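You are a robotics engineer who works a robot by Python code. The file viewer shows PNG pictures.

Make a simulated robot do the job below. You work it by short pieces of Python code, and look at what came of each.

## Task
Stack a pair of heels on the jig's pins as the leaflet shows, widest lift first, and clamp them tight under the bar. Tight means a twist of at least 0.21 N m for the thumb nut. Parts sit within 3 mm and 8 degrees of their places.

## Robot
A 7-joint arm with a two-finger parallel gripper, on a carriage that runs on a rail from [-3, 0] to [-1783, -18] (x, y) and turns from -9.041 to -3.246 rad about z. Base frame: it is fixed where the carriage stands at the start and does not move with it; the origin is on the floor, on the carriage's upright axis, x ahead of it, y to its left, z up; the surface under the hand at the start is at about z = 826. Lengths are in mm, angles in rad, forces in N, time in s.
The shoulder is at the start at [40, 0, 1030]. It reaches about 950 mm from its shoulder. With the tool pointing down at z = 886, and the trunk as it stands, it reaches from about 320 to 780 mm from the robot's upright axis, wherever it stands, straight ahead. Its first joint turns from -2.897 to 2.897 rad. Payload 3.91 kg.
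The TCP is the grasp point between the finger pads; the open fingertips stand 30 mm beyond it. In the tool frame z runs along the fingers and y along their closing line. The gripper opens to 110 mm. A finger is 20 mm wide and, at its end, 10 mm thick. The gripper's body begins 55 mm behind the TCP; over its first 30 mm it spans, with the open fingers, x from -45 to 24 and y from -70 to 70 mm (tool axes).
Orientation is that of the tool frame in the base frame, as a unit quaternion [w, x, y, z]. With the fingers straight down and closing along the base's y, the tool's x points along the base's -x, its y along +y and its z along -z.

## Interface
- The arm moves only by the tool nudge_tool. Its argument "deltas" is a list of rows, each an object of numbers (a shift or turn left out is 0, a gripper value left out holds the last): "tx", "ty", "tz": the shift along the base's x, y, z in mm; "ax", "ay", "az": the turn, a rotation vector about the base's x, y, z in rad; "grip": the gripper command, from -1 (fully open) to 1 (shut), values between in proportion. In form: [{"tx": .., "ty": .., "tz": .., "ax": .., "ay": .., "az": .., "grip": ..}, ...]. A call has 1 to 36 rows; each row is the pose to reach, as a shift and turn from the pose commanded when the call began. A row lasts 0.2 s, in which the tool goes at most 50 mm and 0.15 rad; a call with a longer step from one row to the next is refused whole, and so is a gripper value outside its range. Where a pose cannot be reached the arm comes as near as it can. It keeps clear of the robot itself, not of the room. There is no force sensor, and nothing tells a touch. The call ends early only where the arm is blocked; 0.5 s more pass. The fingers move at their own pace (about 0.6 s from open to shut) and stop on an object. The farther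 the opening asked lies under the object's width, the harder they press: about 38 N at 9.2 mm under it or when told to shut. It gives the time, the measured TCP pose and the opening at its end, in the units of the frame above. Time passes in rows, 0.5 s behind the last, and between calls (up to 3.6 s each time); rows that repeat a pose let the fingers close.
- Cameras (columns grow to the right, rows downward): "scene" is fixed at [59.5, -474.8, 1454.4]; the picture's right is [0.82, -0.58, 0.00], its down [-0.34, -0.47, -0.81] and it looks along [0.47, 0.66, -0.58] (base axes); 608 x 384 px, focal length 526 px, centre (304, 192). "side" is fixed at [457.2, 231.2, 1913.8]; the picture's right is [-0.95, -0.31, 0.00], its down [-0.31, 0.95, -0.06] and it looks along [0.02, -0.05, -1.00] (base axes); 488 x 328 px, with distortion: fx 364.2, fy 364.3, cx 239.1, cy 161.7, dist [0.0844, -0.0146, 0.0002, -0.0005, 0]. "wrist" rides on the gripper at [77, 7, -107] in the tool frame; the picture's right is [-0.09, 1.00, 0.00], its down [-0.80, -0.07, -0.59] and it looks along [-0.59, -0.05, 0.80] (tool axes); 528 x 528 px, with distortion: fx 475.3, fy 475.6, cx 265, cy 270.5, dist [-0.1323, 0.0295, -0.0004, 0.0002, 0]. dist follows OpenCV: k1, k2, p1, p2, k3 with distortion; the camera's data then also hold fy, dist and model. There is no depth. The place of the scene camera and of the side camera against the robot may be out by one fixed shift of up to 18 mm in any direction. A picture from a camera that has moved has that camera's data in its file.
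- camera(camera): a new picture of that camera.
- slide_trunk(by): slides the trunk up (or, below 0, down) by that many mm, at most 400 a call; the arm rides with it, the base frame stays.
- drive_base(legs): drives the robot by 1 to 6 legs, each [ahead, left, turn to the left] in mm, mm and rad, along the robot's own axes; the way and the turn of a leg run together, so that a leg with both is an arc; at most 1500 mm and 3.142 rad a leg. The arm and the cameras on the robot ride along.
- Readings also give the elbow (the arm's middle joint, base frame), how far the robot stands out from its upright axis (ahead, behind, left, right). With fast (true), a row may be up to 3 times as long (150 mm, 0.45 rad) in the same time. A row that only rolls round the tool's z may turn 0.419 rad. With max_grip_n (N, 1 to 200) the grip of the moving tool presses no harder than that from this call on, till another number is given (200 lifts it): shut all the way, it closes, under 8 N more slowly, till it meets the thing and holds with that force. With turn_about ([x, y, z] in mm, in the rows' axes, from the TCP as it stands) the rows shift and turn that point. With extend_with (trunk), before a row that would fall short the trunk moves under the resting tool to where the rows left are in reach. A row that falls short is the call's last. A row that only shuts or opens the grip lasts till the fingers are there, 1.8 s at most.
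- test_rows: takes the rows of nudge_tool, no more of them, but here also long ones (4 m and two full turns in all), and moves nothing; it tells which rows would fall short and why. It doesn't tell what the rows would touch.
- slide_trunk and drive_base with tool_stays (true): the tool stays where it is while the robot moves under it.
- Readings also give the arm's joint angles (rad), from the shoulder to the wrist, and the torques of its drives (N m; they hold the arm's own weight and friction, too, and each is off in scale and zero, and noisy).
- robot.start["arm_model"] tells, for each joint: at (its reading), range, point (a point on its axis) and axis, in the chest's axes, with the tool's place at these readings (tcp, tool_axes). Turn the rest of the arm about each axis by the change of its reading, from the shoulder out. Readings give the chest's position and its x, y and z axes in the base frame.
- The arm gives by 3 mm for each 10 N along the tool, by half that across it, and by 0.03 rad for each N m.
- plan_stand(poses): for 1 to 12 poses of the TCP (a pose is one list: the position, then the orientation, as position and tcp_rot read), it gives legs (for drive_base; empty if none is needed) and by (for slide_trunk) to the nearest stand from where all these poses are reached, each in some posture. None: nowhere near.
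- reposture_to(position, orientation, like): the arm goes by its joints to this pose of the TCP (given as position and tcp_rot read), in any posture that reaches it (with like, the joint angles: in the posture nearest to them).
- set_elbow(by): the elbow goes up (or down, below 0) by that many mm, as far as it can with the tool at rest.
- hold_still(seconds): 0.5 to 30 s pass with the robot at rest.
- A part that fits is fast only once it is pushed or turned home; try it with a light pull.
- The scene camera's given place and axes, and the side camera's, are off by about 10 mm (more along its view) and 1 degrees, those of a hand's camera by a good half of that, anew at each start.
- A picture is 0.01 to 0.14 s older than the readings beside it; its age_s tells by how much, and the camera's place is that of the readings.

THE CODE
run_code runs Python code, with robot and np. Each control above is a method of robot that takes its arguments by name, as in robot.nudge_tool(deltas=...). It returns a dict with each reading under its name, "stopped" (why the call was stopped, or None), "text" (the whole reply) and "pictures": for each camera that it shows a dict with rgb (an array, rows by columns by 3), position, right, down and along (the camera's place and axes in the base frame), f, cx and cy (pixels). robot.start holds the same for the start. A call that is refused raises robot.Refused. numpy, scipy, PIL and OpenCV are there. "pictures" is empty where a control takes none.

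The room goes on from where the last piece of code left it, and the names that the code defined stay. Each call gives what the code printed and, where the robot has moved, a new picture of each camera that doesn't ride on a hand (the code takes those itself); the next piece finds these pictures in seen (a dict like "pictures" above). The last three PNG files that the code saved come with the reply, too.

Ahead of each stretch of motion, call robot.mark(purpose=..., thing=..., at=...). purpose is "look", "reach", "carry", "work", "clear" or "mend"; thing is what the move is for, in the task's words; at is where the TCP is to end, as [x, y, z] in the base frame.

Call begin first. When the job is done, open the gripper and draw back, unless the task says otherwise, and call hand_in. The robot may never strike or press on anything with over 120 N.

Request:
begin()

```text
The code runs in /workdir/runs/start0.
t: 0.0
position: [487.1, 107.9, 1148.7]
tcp_rot: [0.0, 0.0, 1.0, 0.0]
opening: 110.0
joint angles: [-0.208, 0.169, 0.031, 1.632, -0.005, 1.342, 0.241]
joint torques: [0.19, -13.93, 1.86, -8.75, -0.12, -0.02, -0.27]
elbow: [138.9, 21.2, 1397.5]
trunk travel left (down, up): [-475.0, 115.0]
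robot x, y, heading: [2.6, -3.1, -0.001]
stands out: [535.0, 1994.0, 241.0, 209.0]
chest position: [0.1, -1.1, 1030.7]
chest axes: [[1.0, 0.0, 0.0], [0.0, 1.0, 0.0], [0.0, 0.0, 1.0]]
at 0 s; pictures: scene, side
```

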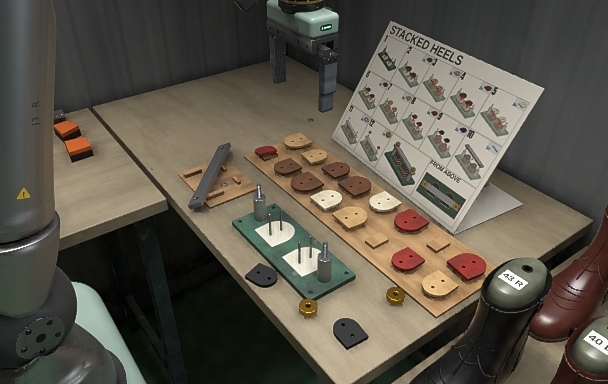

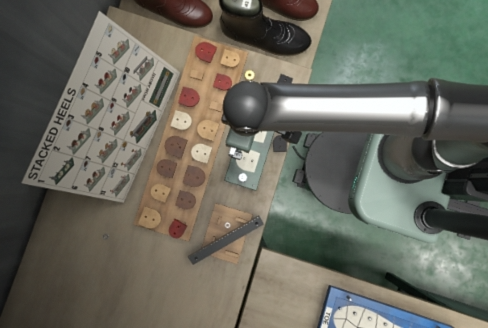

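```python
import cv2, numpy as np
from PIL import Image
print(robot.start.keys())
print(robot.start['arm_model'])
for k,v in robot.start['pictures'].items():
    print(k,{a:b for a,b in v.items() if a!='rgb'})
w=robot.camera(camera='wrist')
print(w.keys()); print(w['text'])
P=w['pictures']['wrist']
print({a:b for a,b in P.items() if a!='rgb'})
def save(name,rgb,s=1,box=None):
    if box is not None:
        rgb=rgb[box[1]:box[3],box[0]:box[2]]
    im=cv2.resize(np.ascontiguousarray(rgb),None,fx=s,fy=s,interpolation=cv2.INTER_CUBIC)
    Image.fromarray(im).save(name)
W0=P
save('w0.png',P['rgb'],2)
sc=robot.start['pictures']['scene']; sd=robot.start['pictures']['side']
save('leaf.png',sc['rgb'],5,(325,10,555,240))
save('table.png',sc['rgb'],4,(170,110,500,360))
```

```text
dict_keys(['stopped', 'text', 't', 'position', 'tcp_rot', 'opening', 'joint angles', 'joint torques', 'elbow', 'trunk travel left (down, up)', 'robot x, y, heading', 'stands out', 'chest position', 'chest axes', 'pictures', 'arm_model'])
{'at': [-0.20839, 0.16877, 0.03159, 1.63101, -0.00541, 1.34181, 0.24051], 'range': [[-2.86234, 2.86234], [-1.46608, 2.05949], [-2.56563, 2.56563], [0.03491, 2.56563], [-2.86234, 2.86234], [-2.00713, 2.00713], [-3.00197, 3.00197]], 'point': [[40.0, 0.0, -160.0], [40.0, 0.0, 0.0], [58.7, 4.0, 112.4], [138.6, 22.1, 368.3], [256.0, 50.7, 378.9], [487.5, 107.6, 323.4], [487.5, 107.6, 253.4]], 'axis': [[0.0, 0.0, -1.0], [-0.2069, 0.9784, 0.0], [0.1643, 0.0347, 0.9858], [-0.2373, 0.9714, 0.0053], [0.9458, 0.2323, -0.2269], [-0.2385, 0.9711, 0.0001], [0.0001, 0.0001, -1.0]], 'slides': [False, False, False, False, False, False, False], 'tcp': [487.5, 107.6, 118.4], 'tool_axes': [[-1.0, -0.0003, -0.0001], [-0.0003, 1.0, 0.0001], [0.0001, 0.0001, -1.0]]}
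scene {'position': array([  59.5, -474.8, 1454.4]), 'right': array([ 0.8159, -0.5782,  0.    ]), 'down': array([-0.3354, -0.4733, -0.8145]), 'along': array([ 0.471 ,  0.6646, -0.5801]), 'f': 525.5, 'cx': 304.0, 'cy': 192.0, 'age_s': 0.02}
wrist {'position': array([ 410.2,  114.3, 1256.1]), 'right': array([ 8.83e-02,  9.96e-01, -3.00e-04]), 'down': array([ 0.8003, -0.0708,  0.5953]), 'along': array([ 0.593 , -0.0528, -0.8036]), 'f': 475.3, 'cx': 265.0, 'cy': 270.5, 'fy': 475.6, 'dist': array([-0.1323,  0.0295, -0.0004,  0.0002,  0.    ]), 'model': 'radial', 'age_s': 0.024}
side {'position': array([ 457.2,  231.2, 1913.8]), 'right': array([-0.9498, -0.313 ,  0.    ]), 'down': array([-0.3125,  0.9483, -0.056 ]), 'along': array([ 0.0175, -0.0531, -0.9984]), 'f': 364.2, 'cx': 239.1, 'cy': 161.7, 'fy': 364.3, 'dist': array([ 0.0844, -0.0146,  0.0002, -0.0005,  0.    ]), 'model': 'radial', 'age_s': 0.02}
dict_keys(['stopped', 'text', 'taken', 'pictures'])
taken
{'position': array([ 410.2,  114.3, 1256.1]), 'right': array([ 8.83e-02,  9.96e-01, -3.00e-04]), 'down': array([ 0.8003, -0.0708,  0.5953]), 'along': array([ 0.593 , -0.0528, -0.8036]), 'f': 475.3, 'cx': 265.0, 'cy': 270.5, 'fy': 475.6, 'dist': array([-0.1323,  0.0295, -0.0004,  0.0002,  0.    ]), 'model': 'radial', 'age_s': 0.024}
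at 0 s; pictures: w0.png, leaf.png, table.png
```

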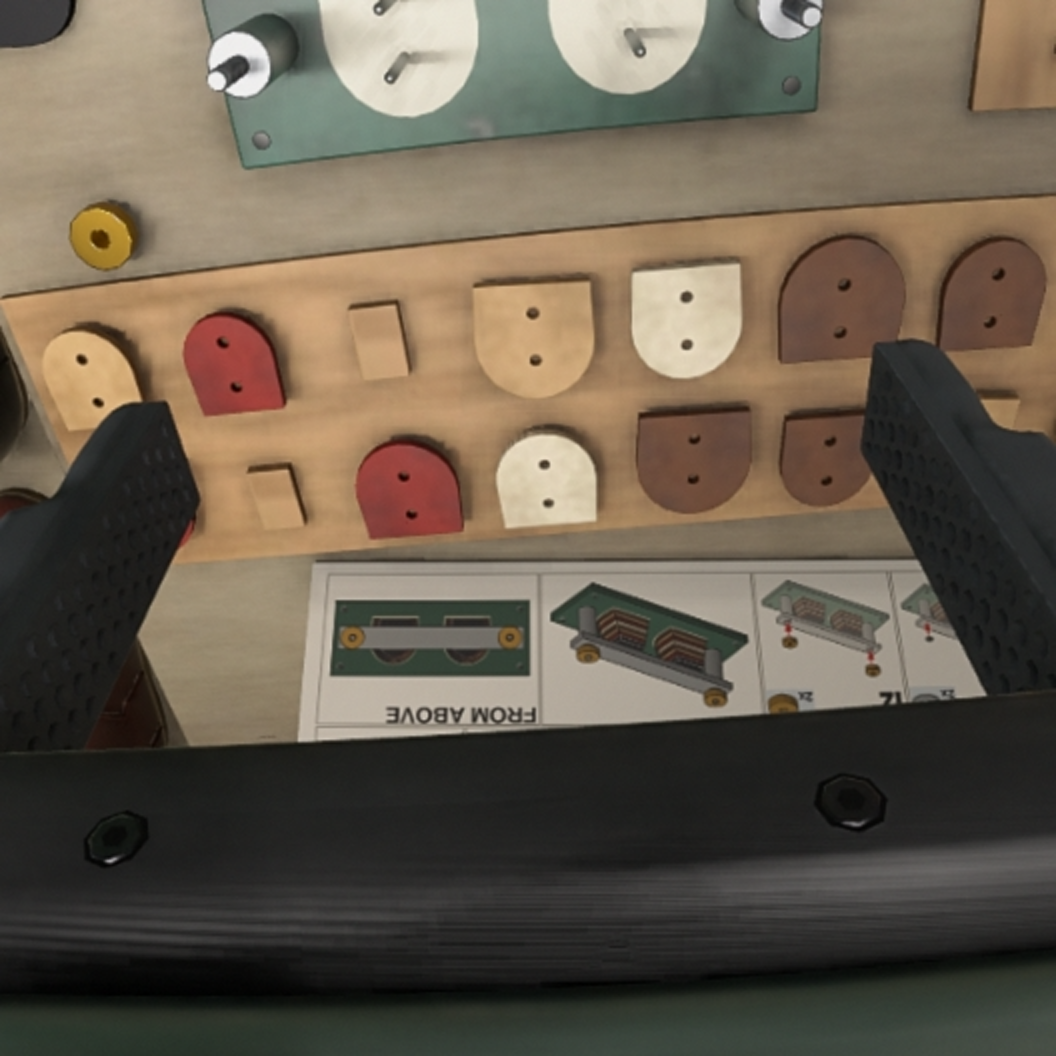

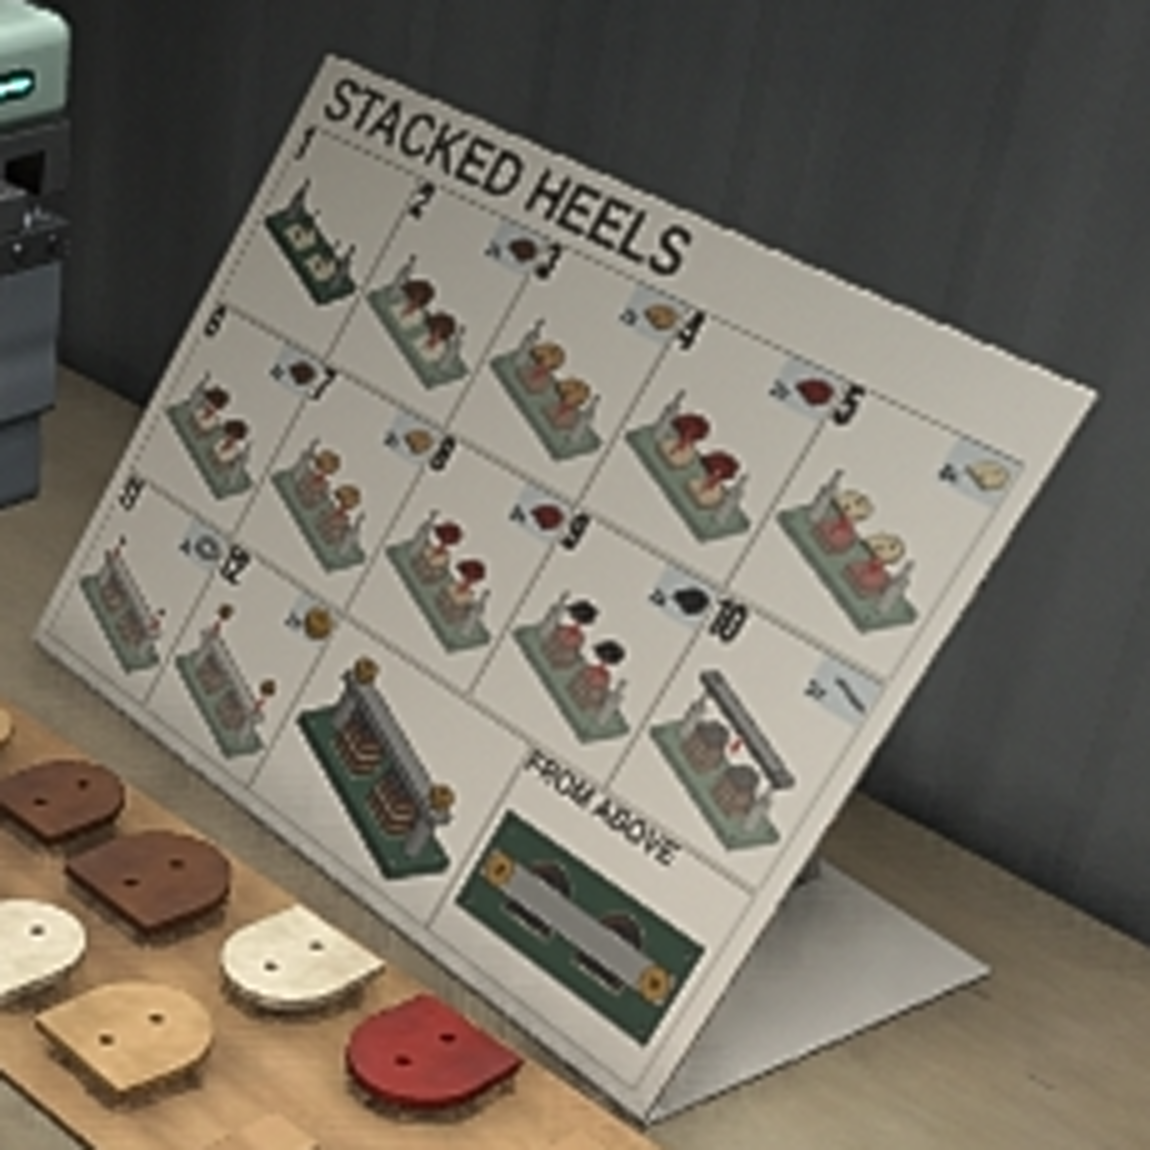

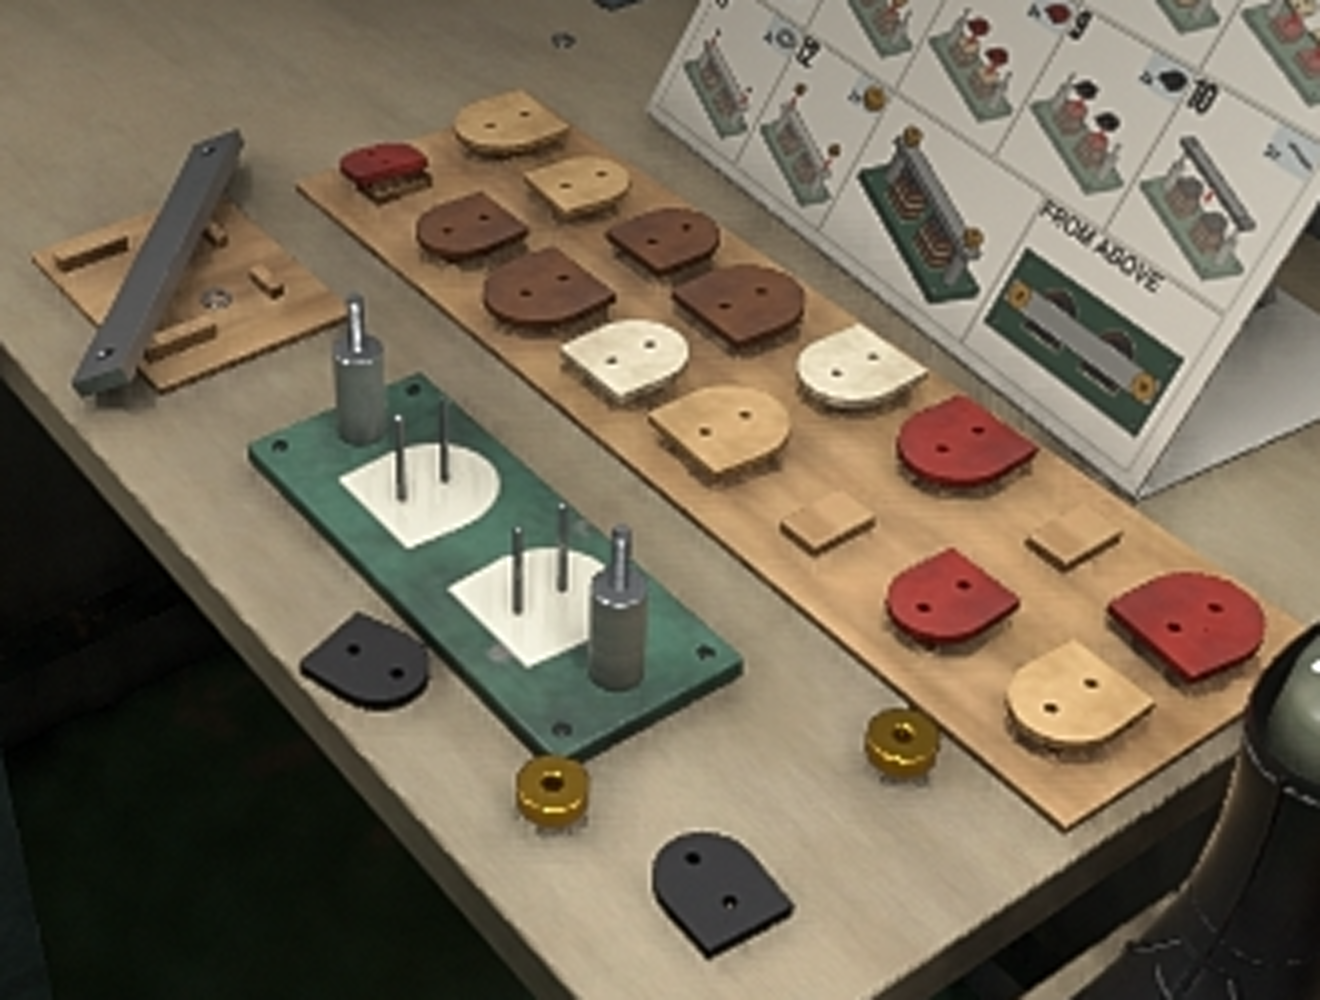

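```python
def avgcam(name,n=6):
    ps=[robot.camera(camera=name)['pictures'][name] for i in range(n)]
    P=dict(ps[0]); 
    print(name,'diff',np.abs(ps[0]['rgb'].astype(float)-ps[-1]['rgb']).mean())
    P['rgb']=np.round(np.mean([p['rgb'].astype(float) for p in ps],0)).astype(np.uint8)
    return P
SC0=avgcam('scene'); SD0=avgcam('side'); W0=avgcam('wrist')
src=np.float32([[325+330/5,10+55/5],[325+1098/5,10+392/5],[325+648/5,10+1125/5],[325+32/5,10+638/5]])-0.4
H=cv2.getPerspectiveTransform(src,np.float32([[0,0],[1500,0],[1500,1100],[0,1100]]))
Image.fromarray(cv2.warpPerspective(SC0['rgb'],H,(1500,1100),flags=cv2.INTER_CUBIC)).save('leafrect.png')
save('side.png',SD0['rgb'],4,(10,0,330,300))
save('wleaf.png',cv2.rotate(W0['rgb'][270:380,140:500],cv2.ROTATE_180),4)
```

```text
scene diff 0.7983284219663743
side diff 0.8034286285485805
wrist diff 7.275749923477196
at 0 s; pictures: leafrect.png, side.png, wleaf.png
```

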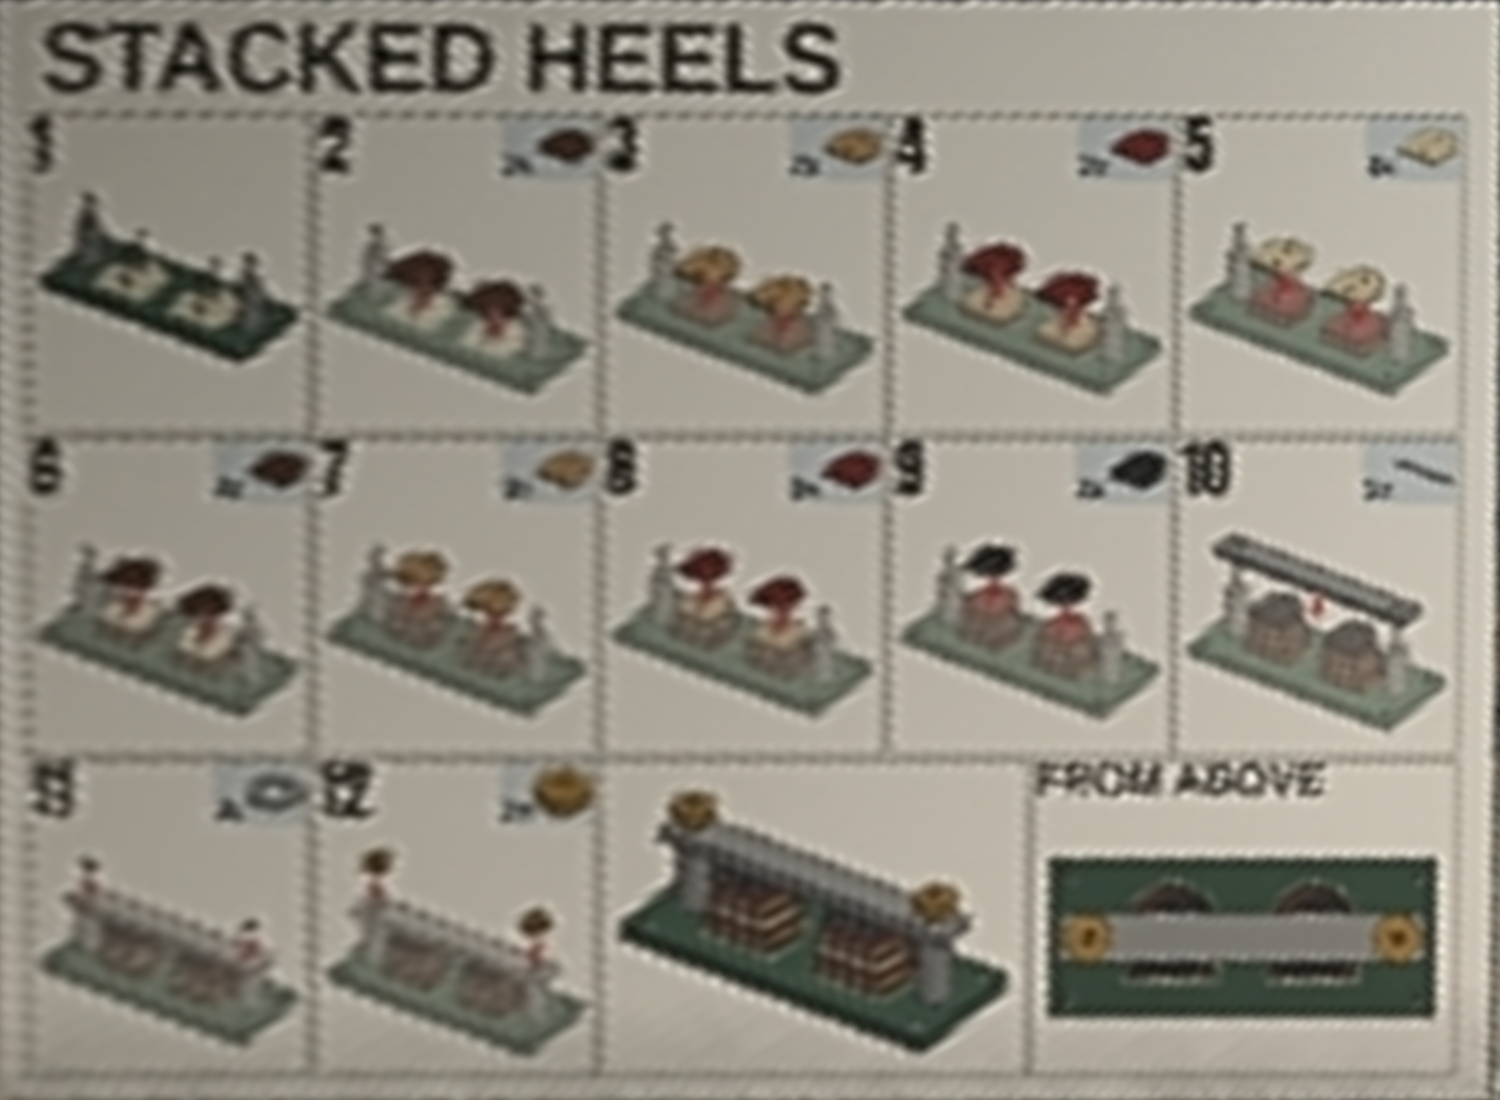

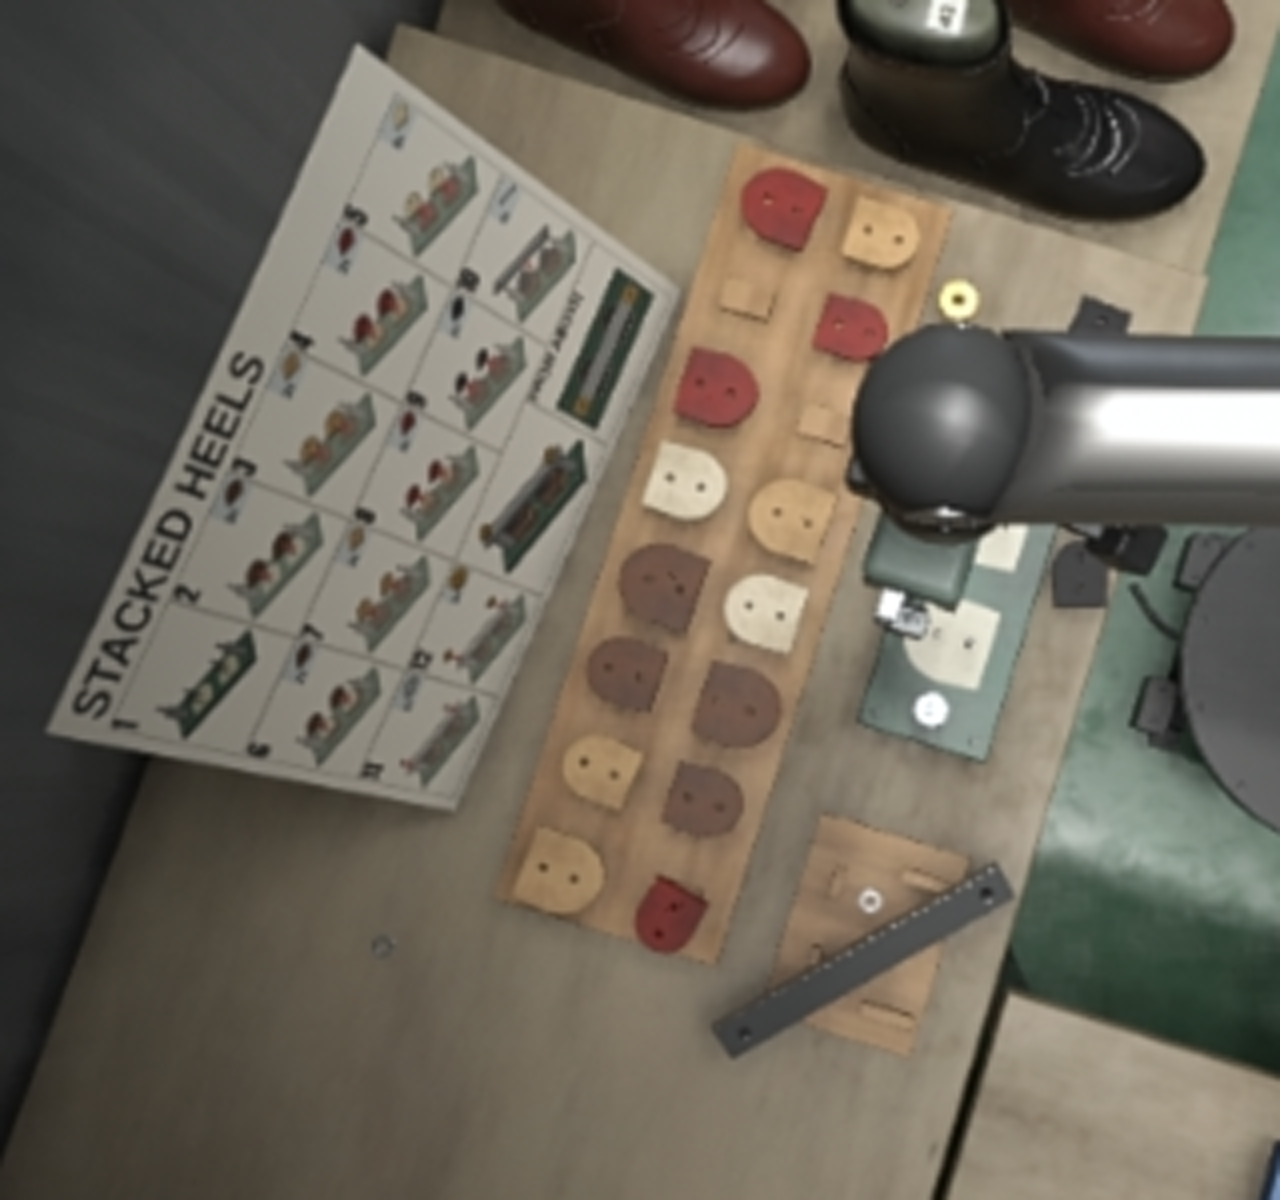

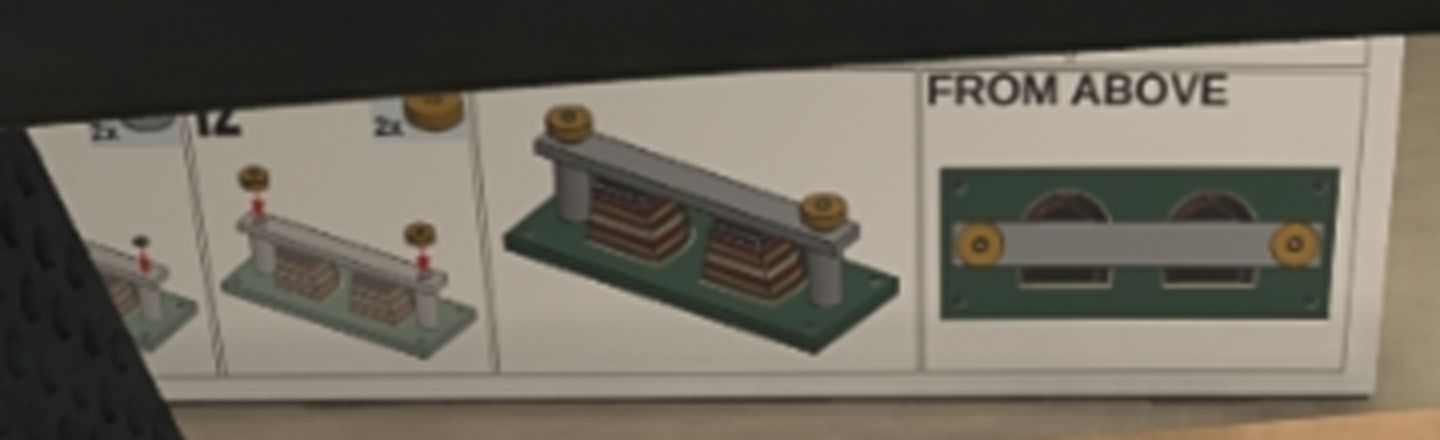

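```python
from scipy.spatial.transform import Rotation as Rot
from scipy.optimize import least_squares
def camR(P):
    R=np.array([P['right'],P['down'],P['along']],float)
    u,s,vt=np.linalg.svd(R); return u@vt
def proj(P,X):
    X=np.asarray(X,float); R=camR(P)
    c=(X-P['position'])@R.T
    x=c[...,0]/c[...,2]; y=c[...,1]/c[...,2]
    if 'dist' in P:
        k1,k2,p1,p2,k3=P['dist']; r2=x*x+y*y; g=1+k1*r2+k2*r2*r2+k3*r2**3
        x,y=x*g+2*p1*x*y+p2*(r2+2*x*x), y*g+p1*(r2+2*y*y)+2*p2*x*y
    return np.stack([P['f']*x+P['cx'],P.get('fy',P['f'])*y+P['cy']],-1)
def ray(P,uv):
    uv=np.asarray(uv,float)
    xd=(uv[...,0]-P['cx'])/P['f']; yd=(uv[...,1]-P['cy'])/P.get('fy',P['f'])
    x,y=xd.copy(),yd.copy()
    if 'dist' in P:
        k1,k2,p1,p2,k3=P['dist']
        for i in range(30):
            r2=x*x+y*y; g=1+k1*r2+k2*r2*r2+k3*r2**3
            x,y=(xd-(2*p1*x*y+p2*(r2+2*x*x)))/g,(yd-(p1*(r2+2*y*y)+2*p2*x*y))/g
    d=np.stack([x,y,np.ones_like(x)],-1)@camR(P)
    return d/np.linalg.norm(d,axis=-1,keepdims=True)
def onz(P,uv,z):
    d=ray(P,uv); t=(z-P['position'][2])/d[...,2]
    return P['position']+d*t[...,None]
def ortho(P,x0,x1,y0,y1,z,s=2,grid=50):
    # image: up = +x, left = +y
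    xs=x1-(np.arange(int((x1-x0)*s))+.5)/s; ys=y1-(np.arange(int((y1-y0)*s))+.5)/s
    X,Y=np.meshgrid(xs,ys,indexing='ij')
    uv=proj(P,np.stack([X,Y,np.full_like(X,z)],-1)).astype(np.float32)
    im=cv2.remap(np.ascontiguousarray(P['rgb']),uv[...,0],uv[...,1],cv2.INTER_CUBIC)
    if grid:
        for x in np.arange(np.ceil(x0/grid)*grid,x1,grid):
            r=int((x1-x)*s); im[r,::4]=(0,255,255); cv2.putText(im,str(int(x)),(0,r-2),0,0.45,(0,255,255),1)
        for y in np.arange(np.ceil(y0/grid)*grid,y1,grid):
            c=int((y1-y)*s); im[::4,min(c,im.shape[1]-1)]=(0,255,255); cv2.putText(im,str(int(y)),(c+2,12),0,0.45,(0,255,255),1)
    return im
Image.fromarray(ortho(SC0,300,850,-250,550,840,1.8)).save('o1.png')
Image.fromarray(ortho(SD0,300,850,-250,550,840,1.8)).save('o2.png')
Image.fromarray(ortho(W0,300,850,-250,550,840,1.8)).save('o3.png')
```

```text
Traceback (most recent call last):
  File "code3", line 41, in <module>
    Image.fromarray(ortho(SC0,300,850,-250,550,840,1.8)).save('o1.png')
                    ~~~~~^^^^^^^^^^^^^^^^^^^^^^^^^^^^^^
  File "code3", line 37, in ortho
    r=int((x1-x)*s); im[r,::4]=(0,255,255); cv2.putText(im,str(int(x)),(0,r-2),0,0.45,(0,255,255),1)
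                     ~~^^^^^^^
IndexError: index 990 is out of bounds for axis 0 with size 990
at 0 s; pictures: none, as the robot has not moved
```

```python
def ortho(P,x0,x1,y0,y1,z,s=2,grid=50):
    xs=x1-(np.arange(int((x1-x0)*s))+.5)/s; ys=y1-(np.arange(int((y1-y0)*s))+.5)/s
    X,Y=np.meshgrid(xs,ys,indexing='ij')
    XX=np.stack([X,Y,np.full_like(X,z)],-1)
    uv=proj(P,XX).astype(np.float32)
    c=(XX-P['position'])@camR(P).T
    bad=(c[...,2]<=0)|(np.hypot(c[...,0],c[...,1])>1.2*c[...,2]); uv[bad]=-10
    im=cv2.remap(np.ascontiguousarray(P['rgb']),uv[...,0],uv[...,1],cv2.INTER_CUBIC)
    if grid:
        for x in np.arange(np.ceil(x0/grid)*grid,x1,grid):
            r=min(int((x1-x)*s),im.shape[0]-1); im[r,::4]=(0,255,255); cv2.putText(im,str(int(x)),(0,r-2),0,0.45,(0,255,255),1)
        for y in np.arange(np.ceil(y0/grid)*grid,y1,grid):
            c=int((y1-y)*s); im[::4,min(c,im.shape[1]-1)]=(0,255,255); cv2.putText(im,str(int(y)),(c+2,12),0,0.45,(0,255,255),1)
    return im
Image.fromarray(ortho(SC0,300,850,-250,550,840,1.8)).save('o1.png')
Image.fromarray(ortho(SD0,300,850,-250,550,840,1.8)).save('o2.png')
Image.fromarray(ortho(W0,300,850,-250,550,840,1.8)).save('o3.png')
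```

```text
at 0 s; pictures: o1.png, o2.png, o3.png
```

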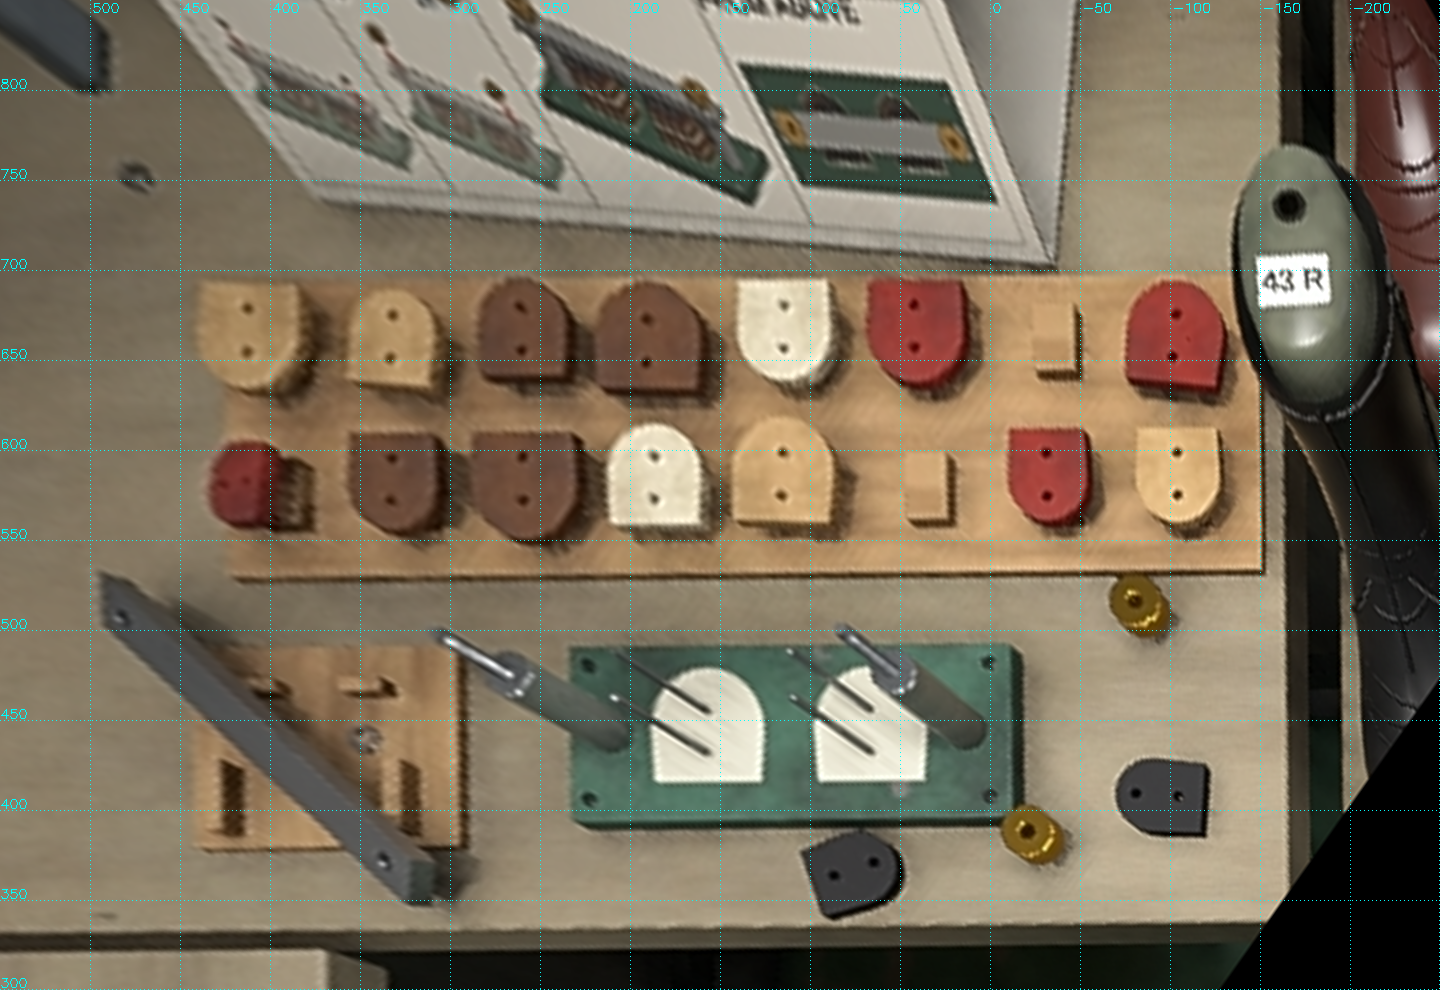

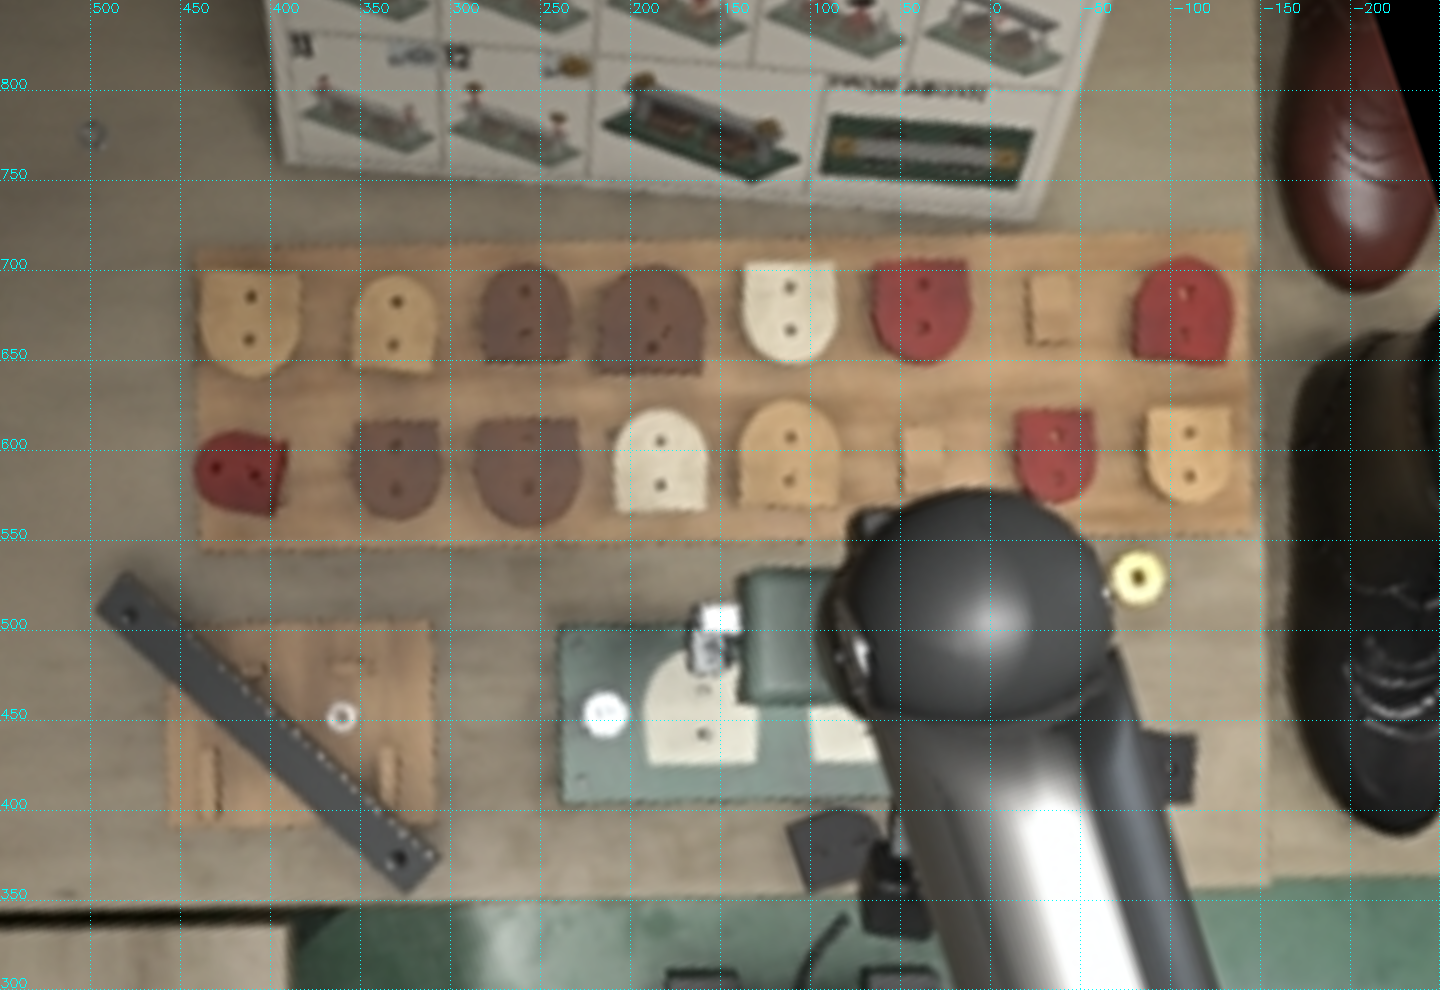

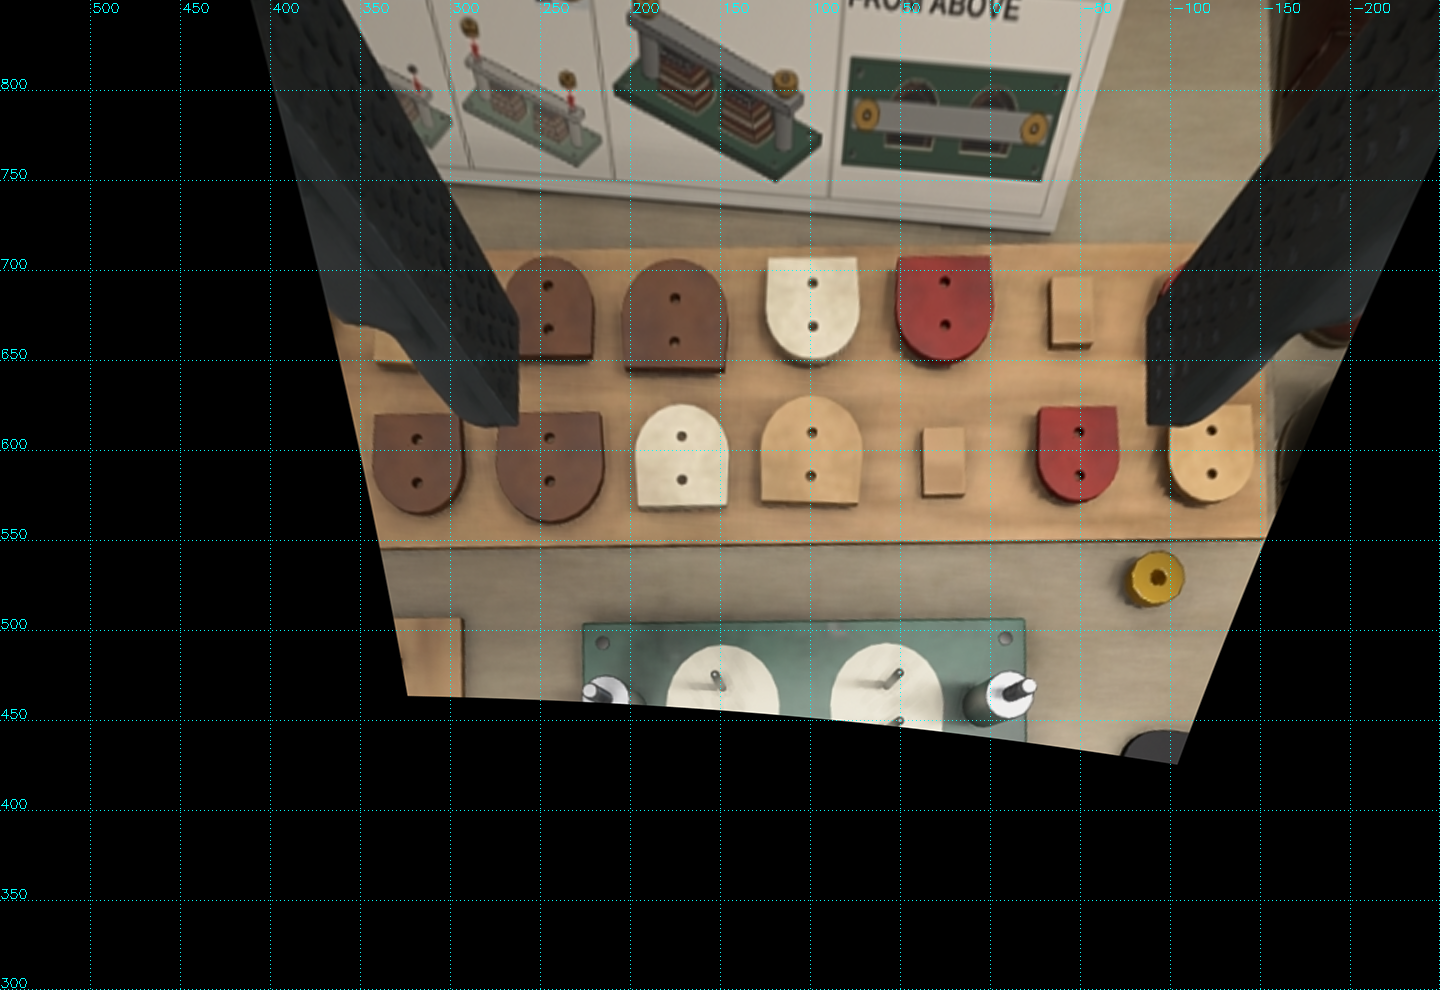

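```python
def q2R(q): return Rot.from_quat([q[1],q[2],q[3],q[0]]).as_matrix()
def R2q(R):
    q=Rot.from_matrix(R).as_quat(); return [float(q[3]),float(q[0]),float(q[1]),float(q[2])]
p0=np.array(robot.start['position']); Rt=q2R(robot.start['tcp_rot'])
print(robot.start['position'],robot.start['tcp_rot'])
print('cam in tool',Rt.T@(W0['position']-p0), camR(W0)@Rt)
im=cv2.resize(W0['rgb'],None,fx=6,fy=6,interpolation=cv2.INTER_CUBIC)
im=(255*(im/255.)**0.55).astype(np.uint8)
for sy in (-1,1):
    for x in (-10,10):
        for y in (55,65):
            uv=proj(W0,p0+Rt@np.array([x,sy*y,30.])); print(x,sy*y,uv)
            cv2.circle(im,tuple(int(v) for v in (uv+.5)*6),4,(255,0,0),-1)
Image.fromarray(np.hstack([im[150*6:330*6,0:130*6],im[150*6:330*6,398*6:528*6]])).save('f.png')
save('j.png',W0['rgb'],5,(90,0,420,100))
save('b.png',SC0['rgb'],8,(170,105,330,220))
```

```text
[487.1, 107.9, 1148.7] [0.0, 0.0, 1.0, 0.0]
cam in tool [  76.9    6.4 -107.4] [[-8.83156210e-02  9.96092500e-01  2.85727326e-04]
 [-8.00371220e-01 -7.07918038e-02 -5.95310366e-01]
 [-5.92963963e-01 -5.28038926e-02  8.03495792e-01]]
-10 -55 [113.35125128 248.05763227]
-10 -65 [ 86.60613011 250.23182173]
10 -55 [ 97.2149482  197.77615763]
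10 -65 [ 68.81463093 200.58507699]
-10 55 [429.56666931 224.4608747 ]
-10 65 [458.20996956 222.51508056]
10 55 [436.18426973 170.60962618]
10 65 [466.84090914 168.72832059]
at 0 s; pictures: f.png, j.png, b.png
```

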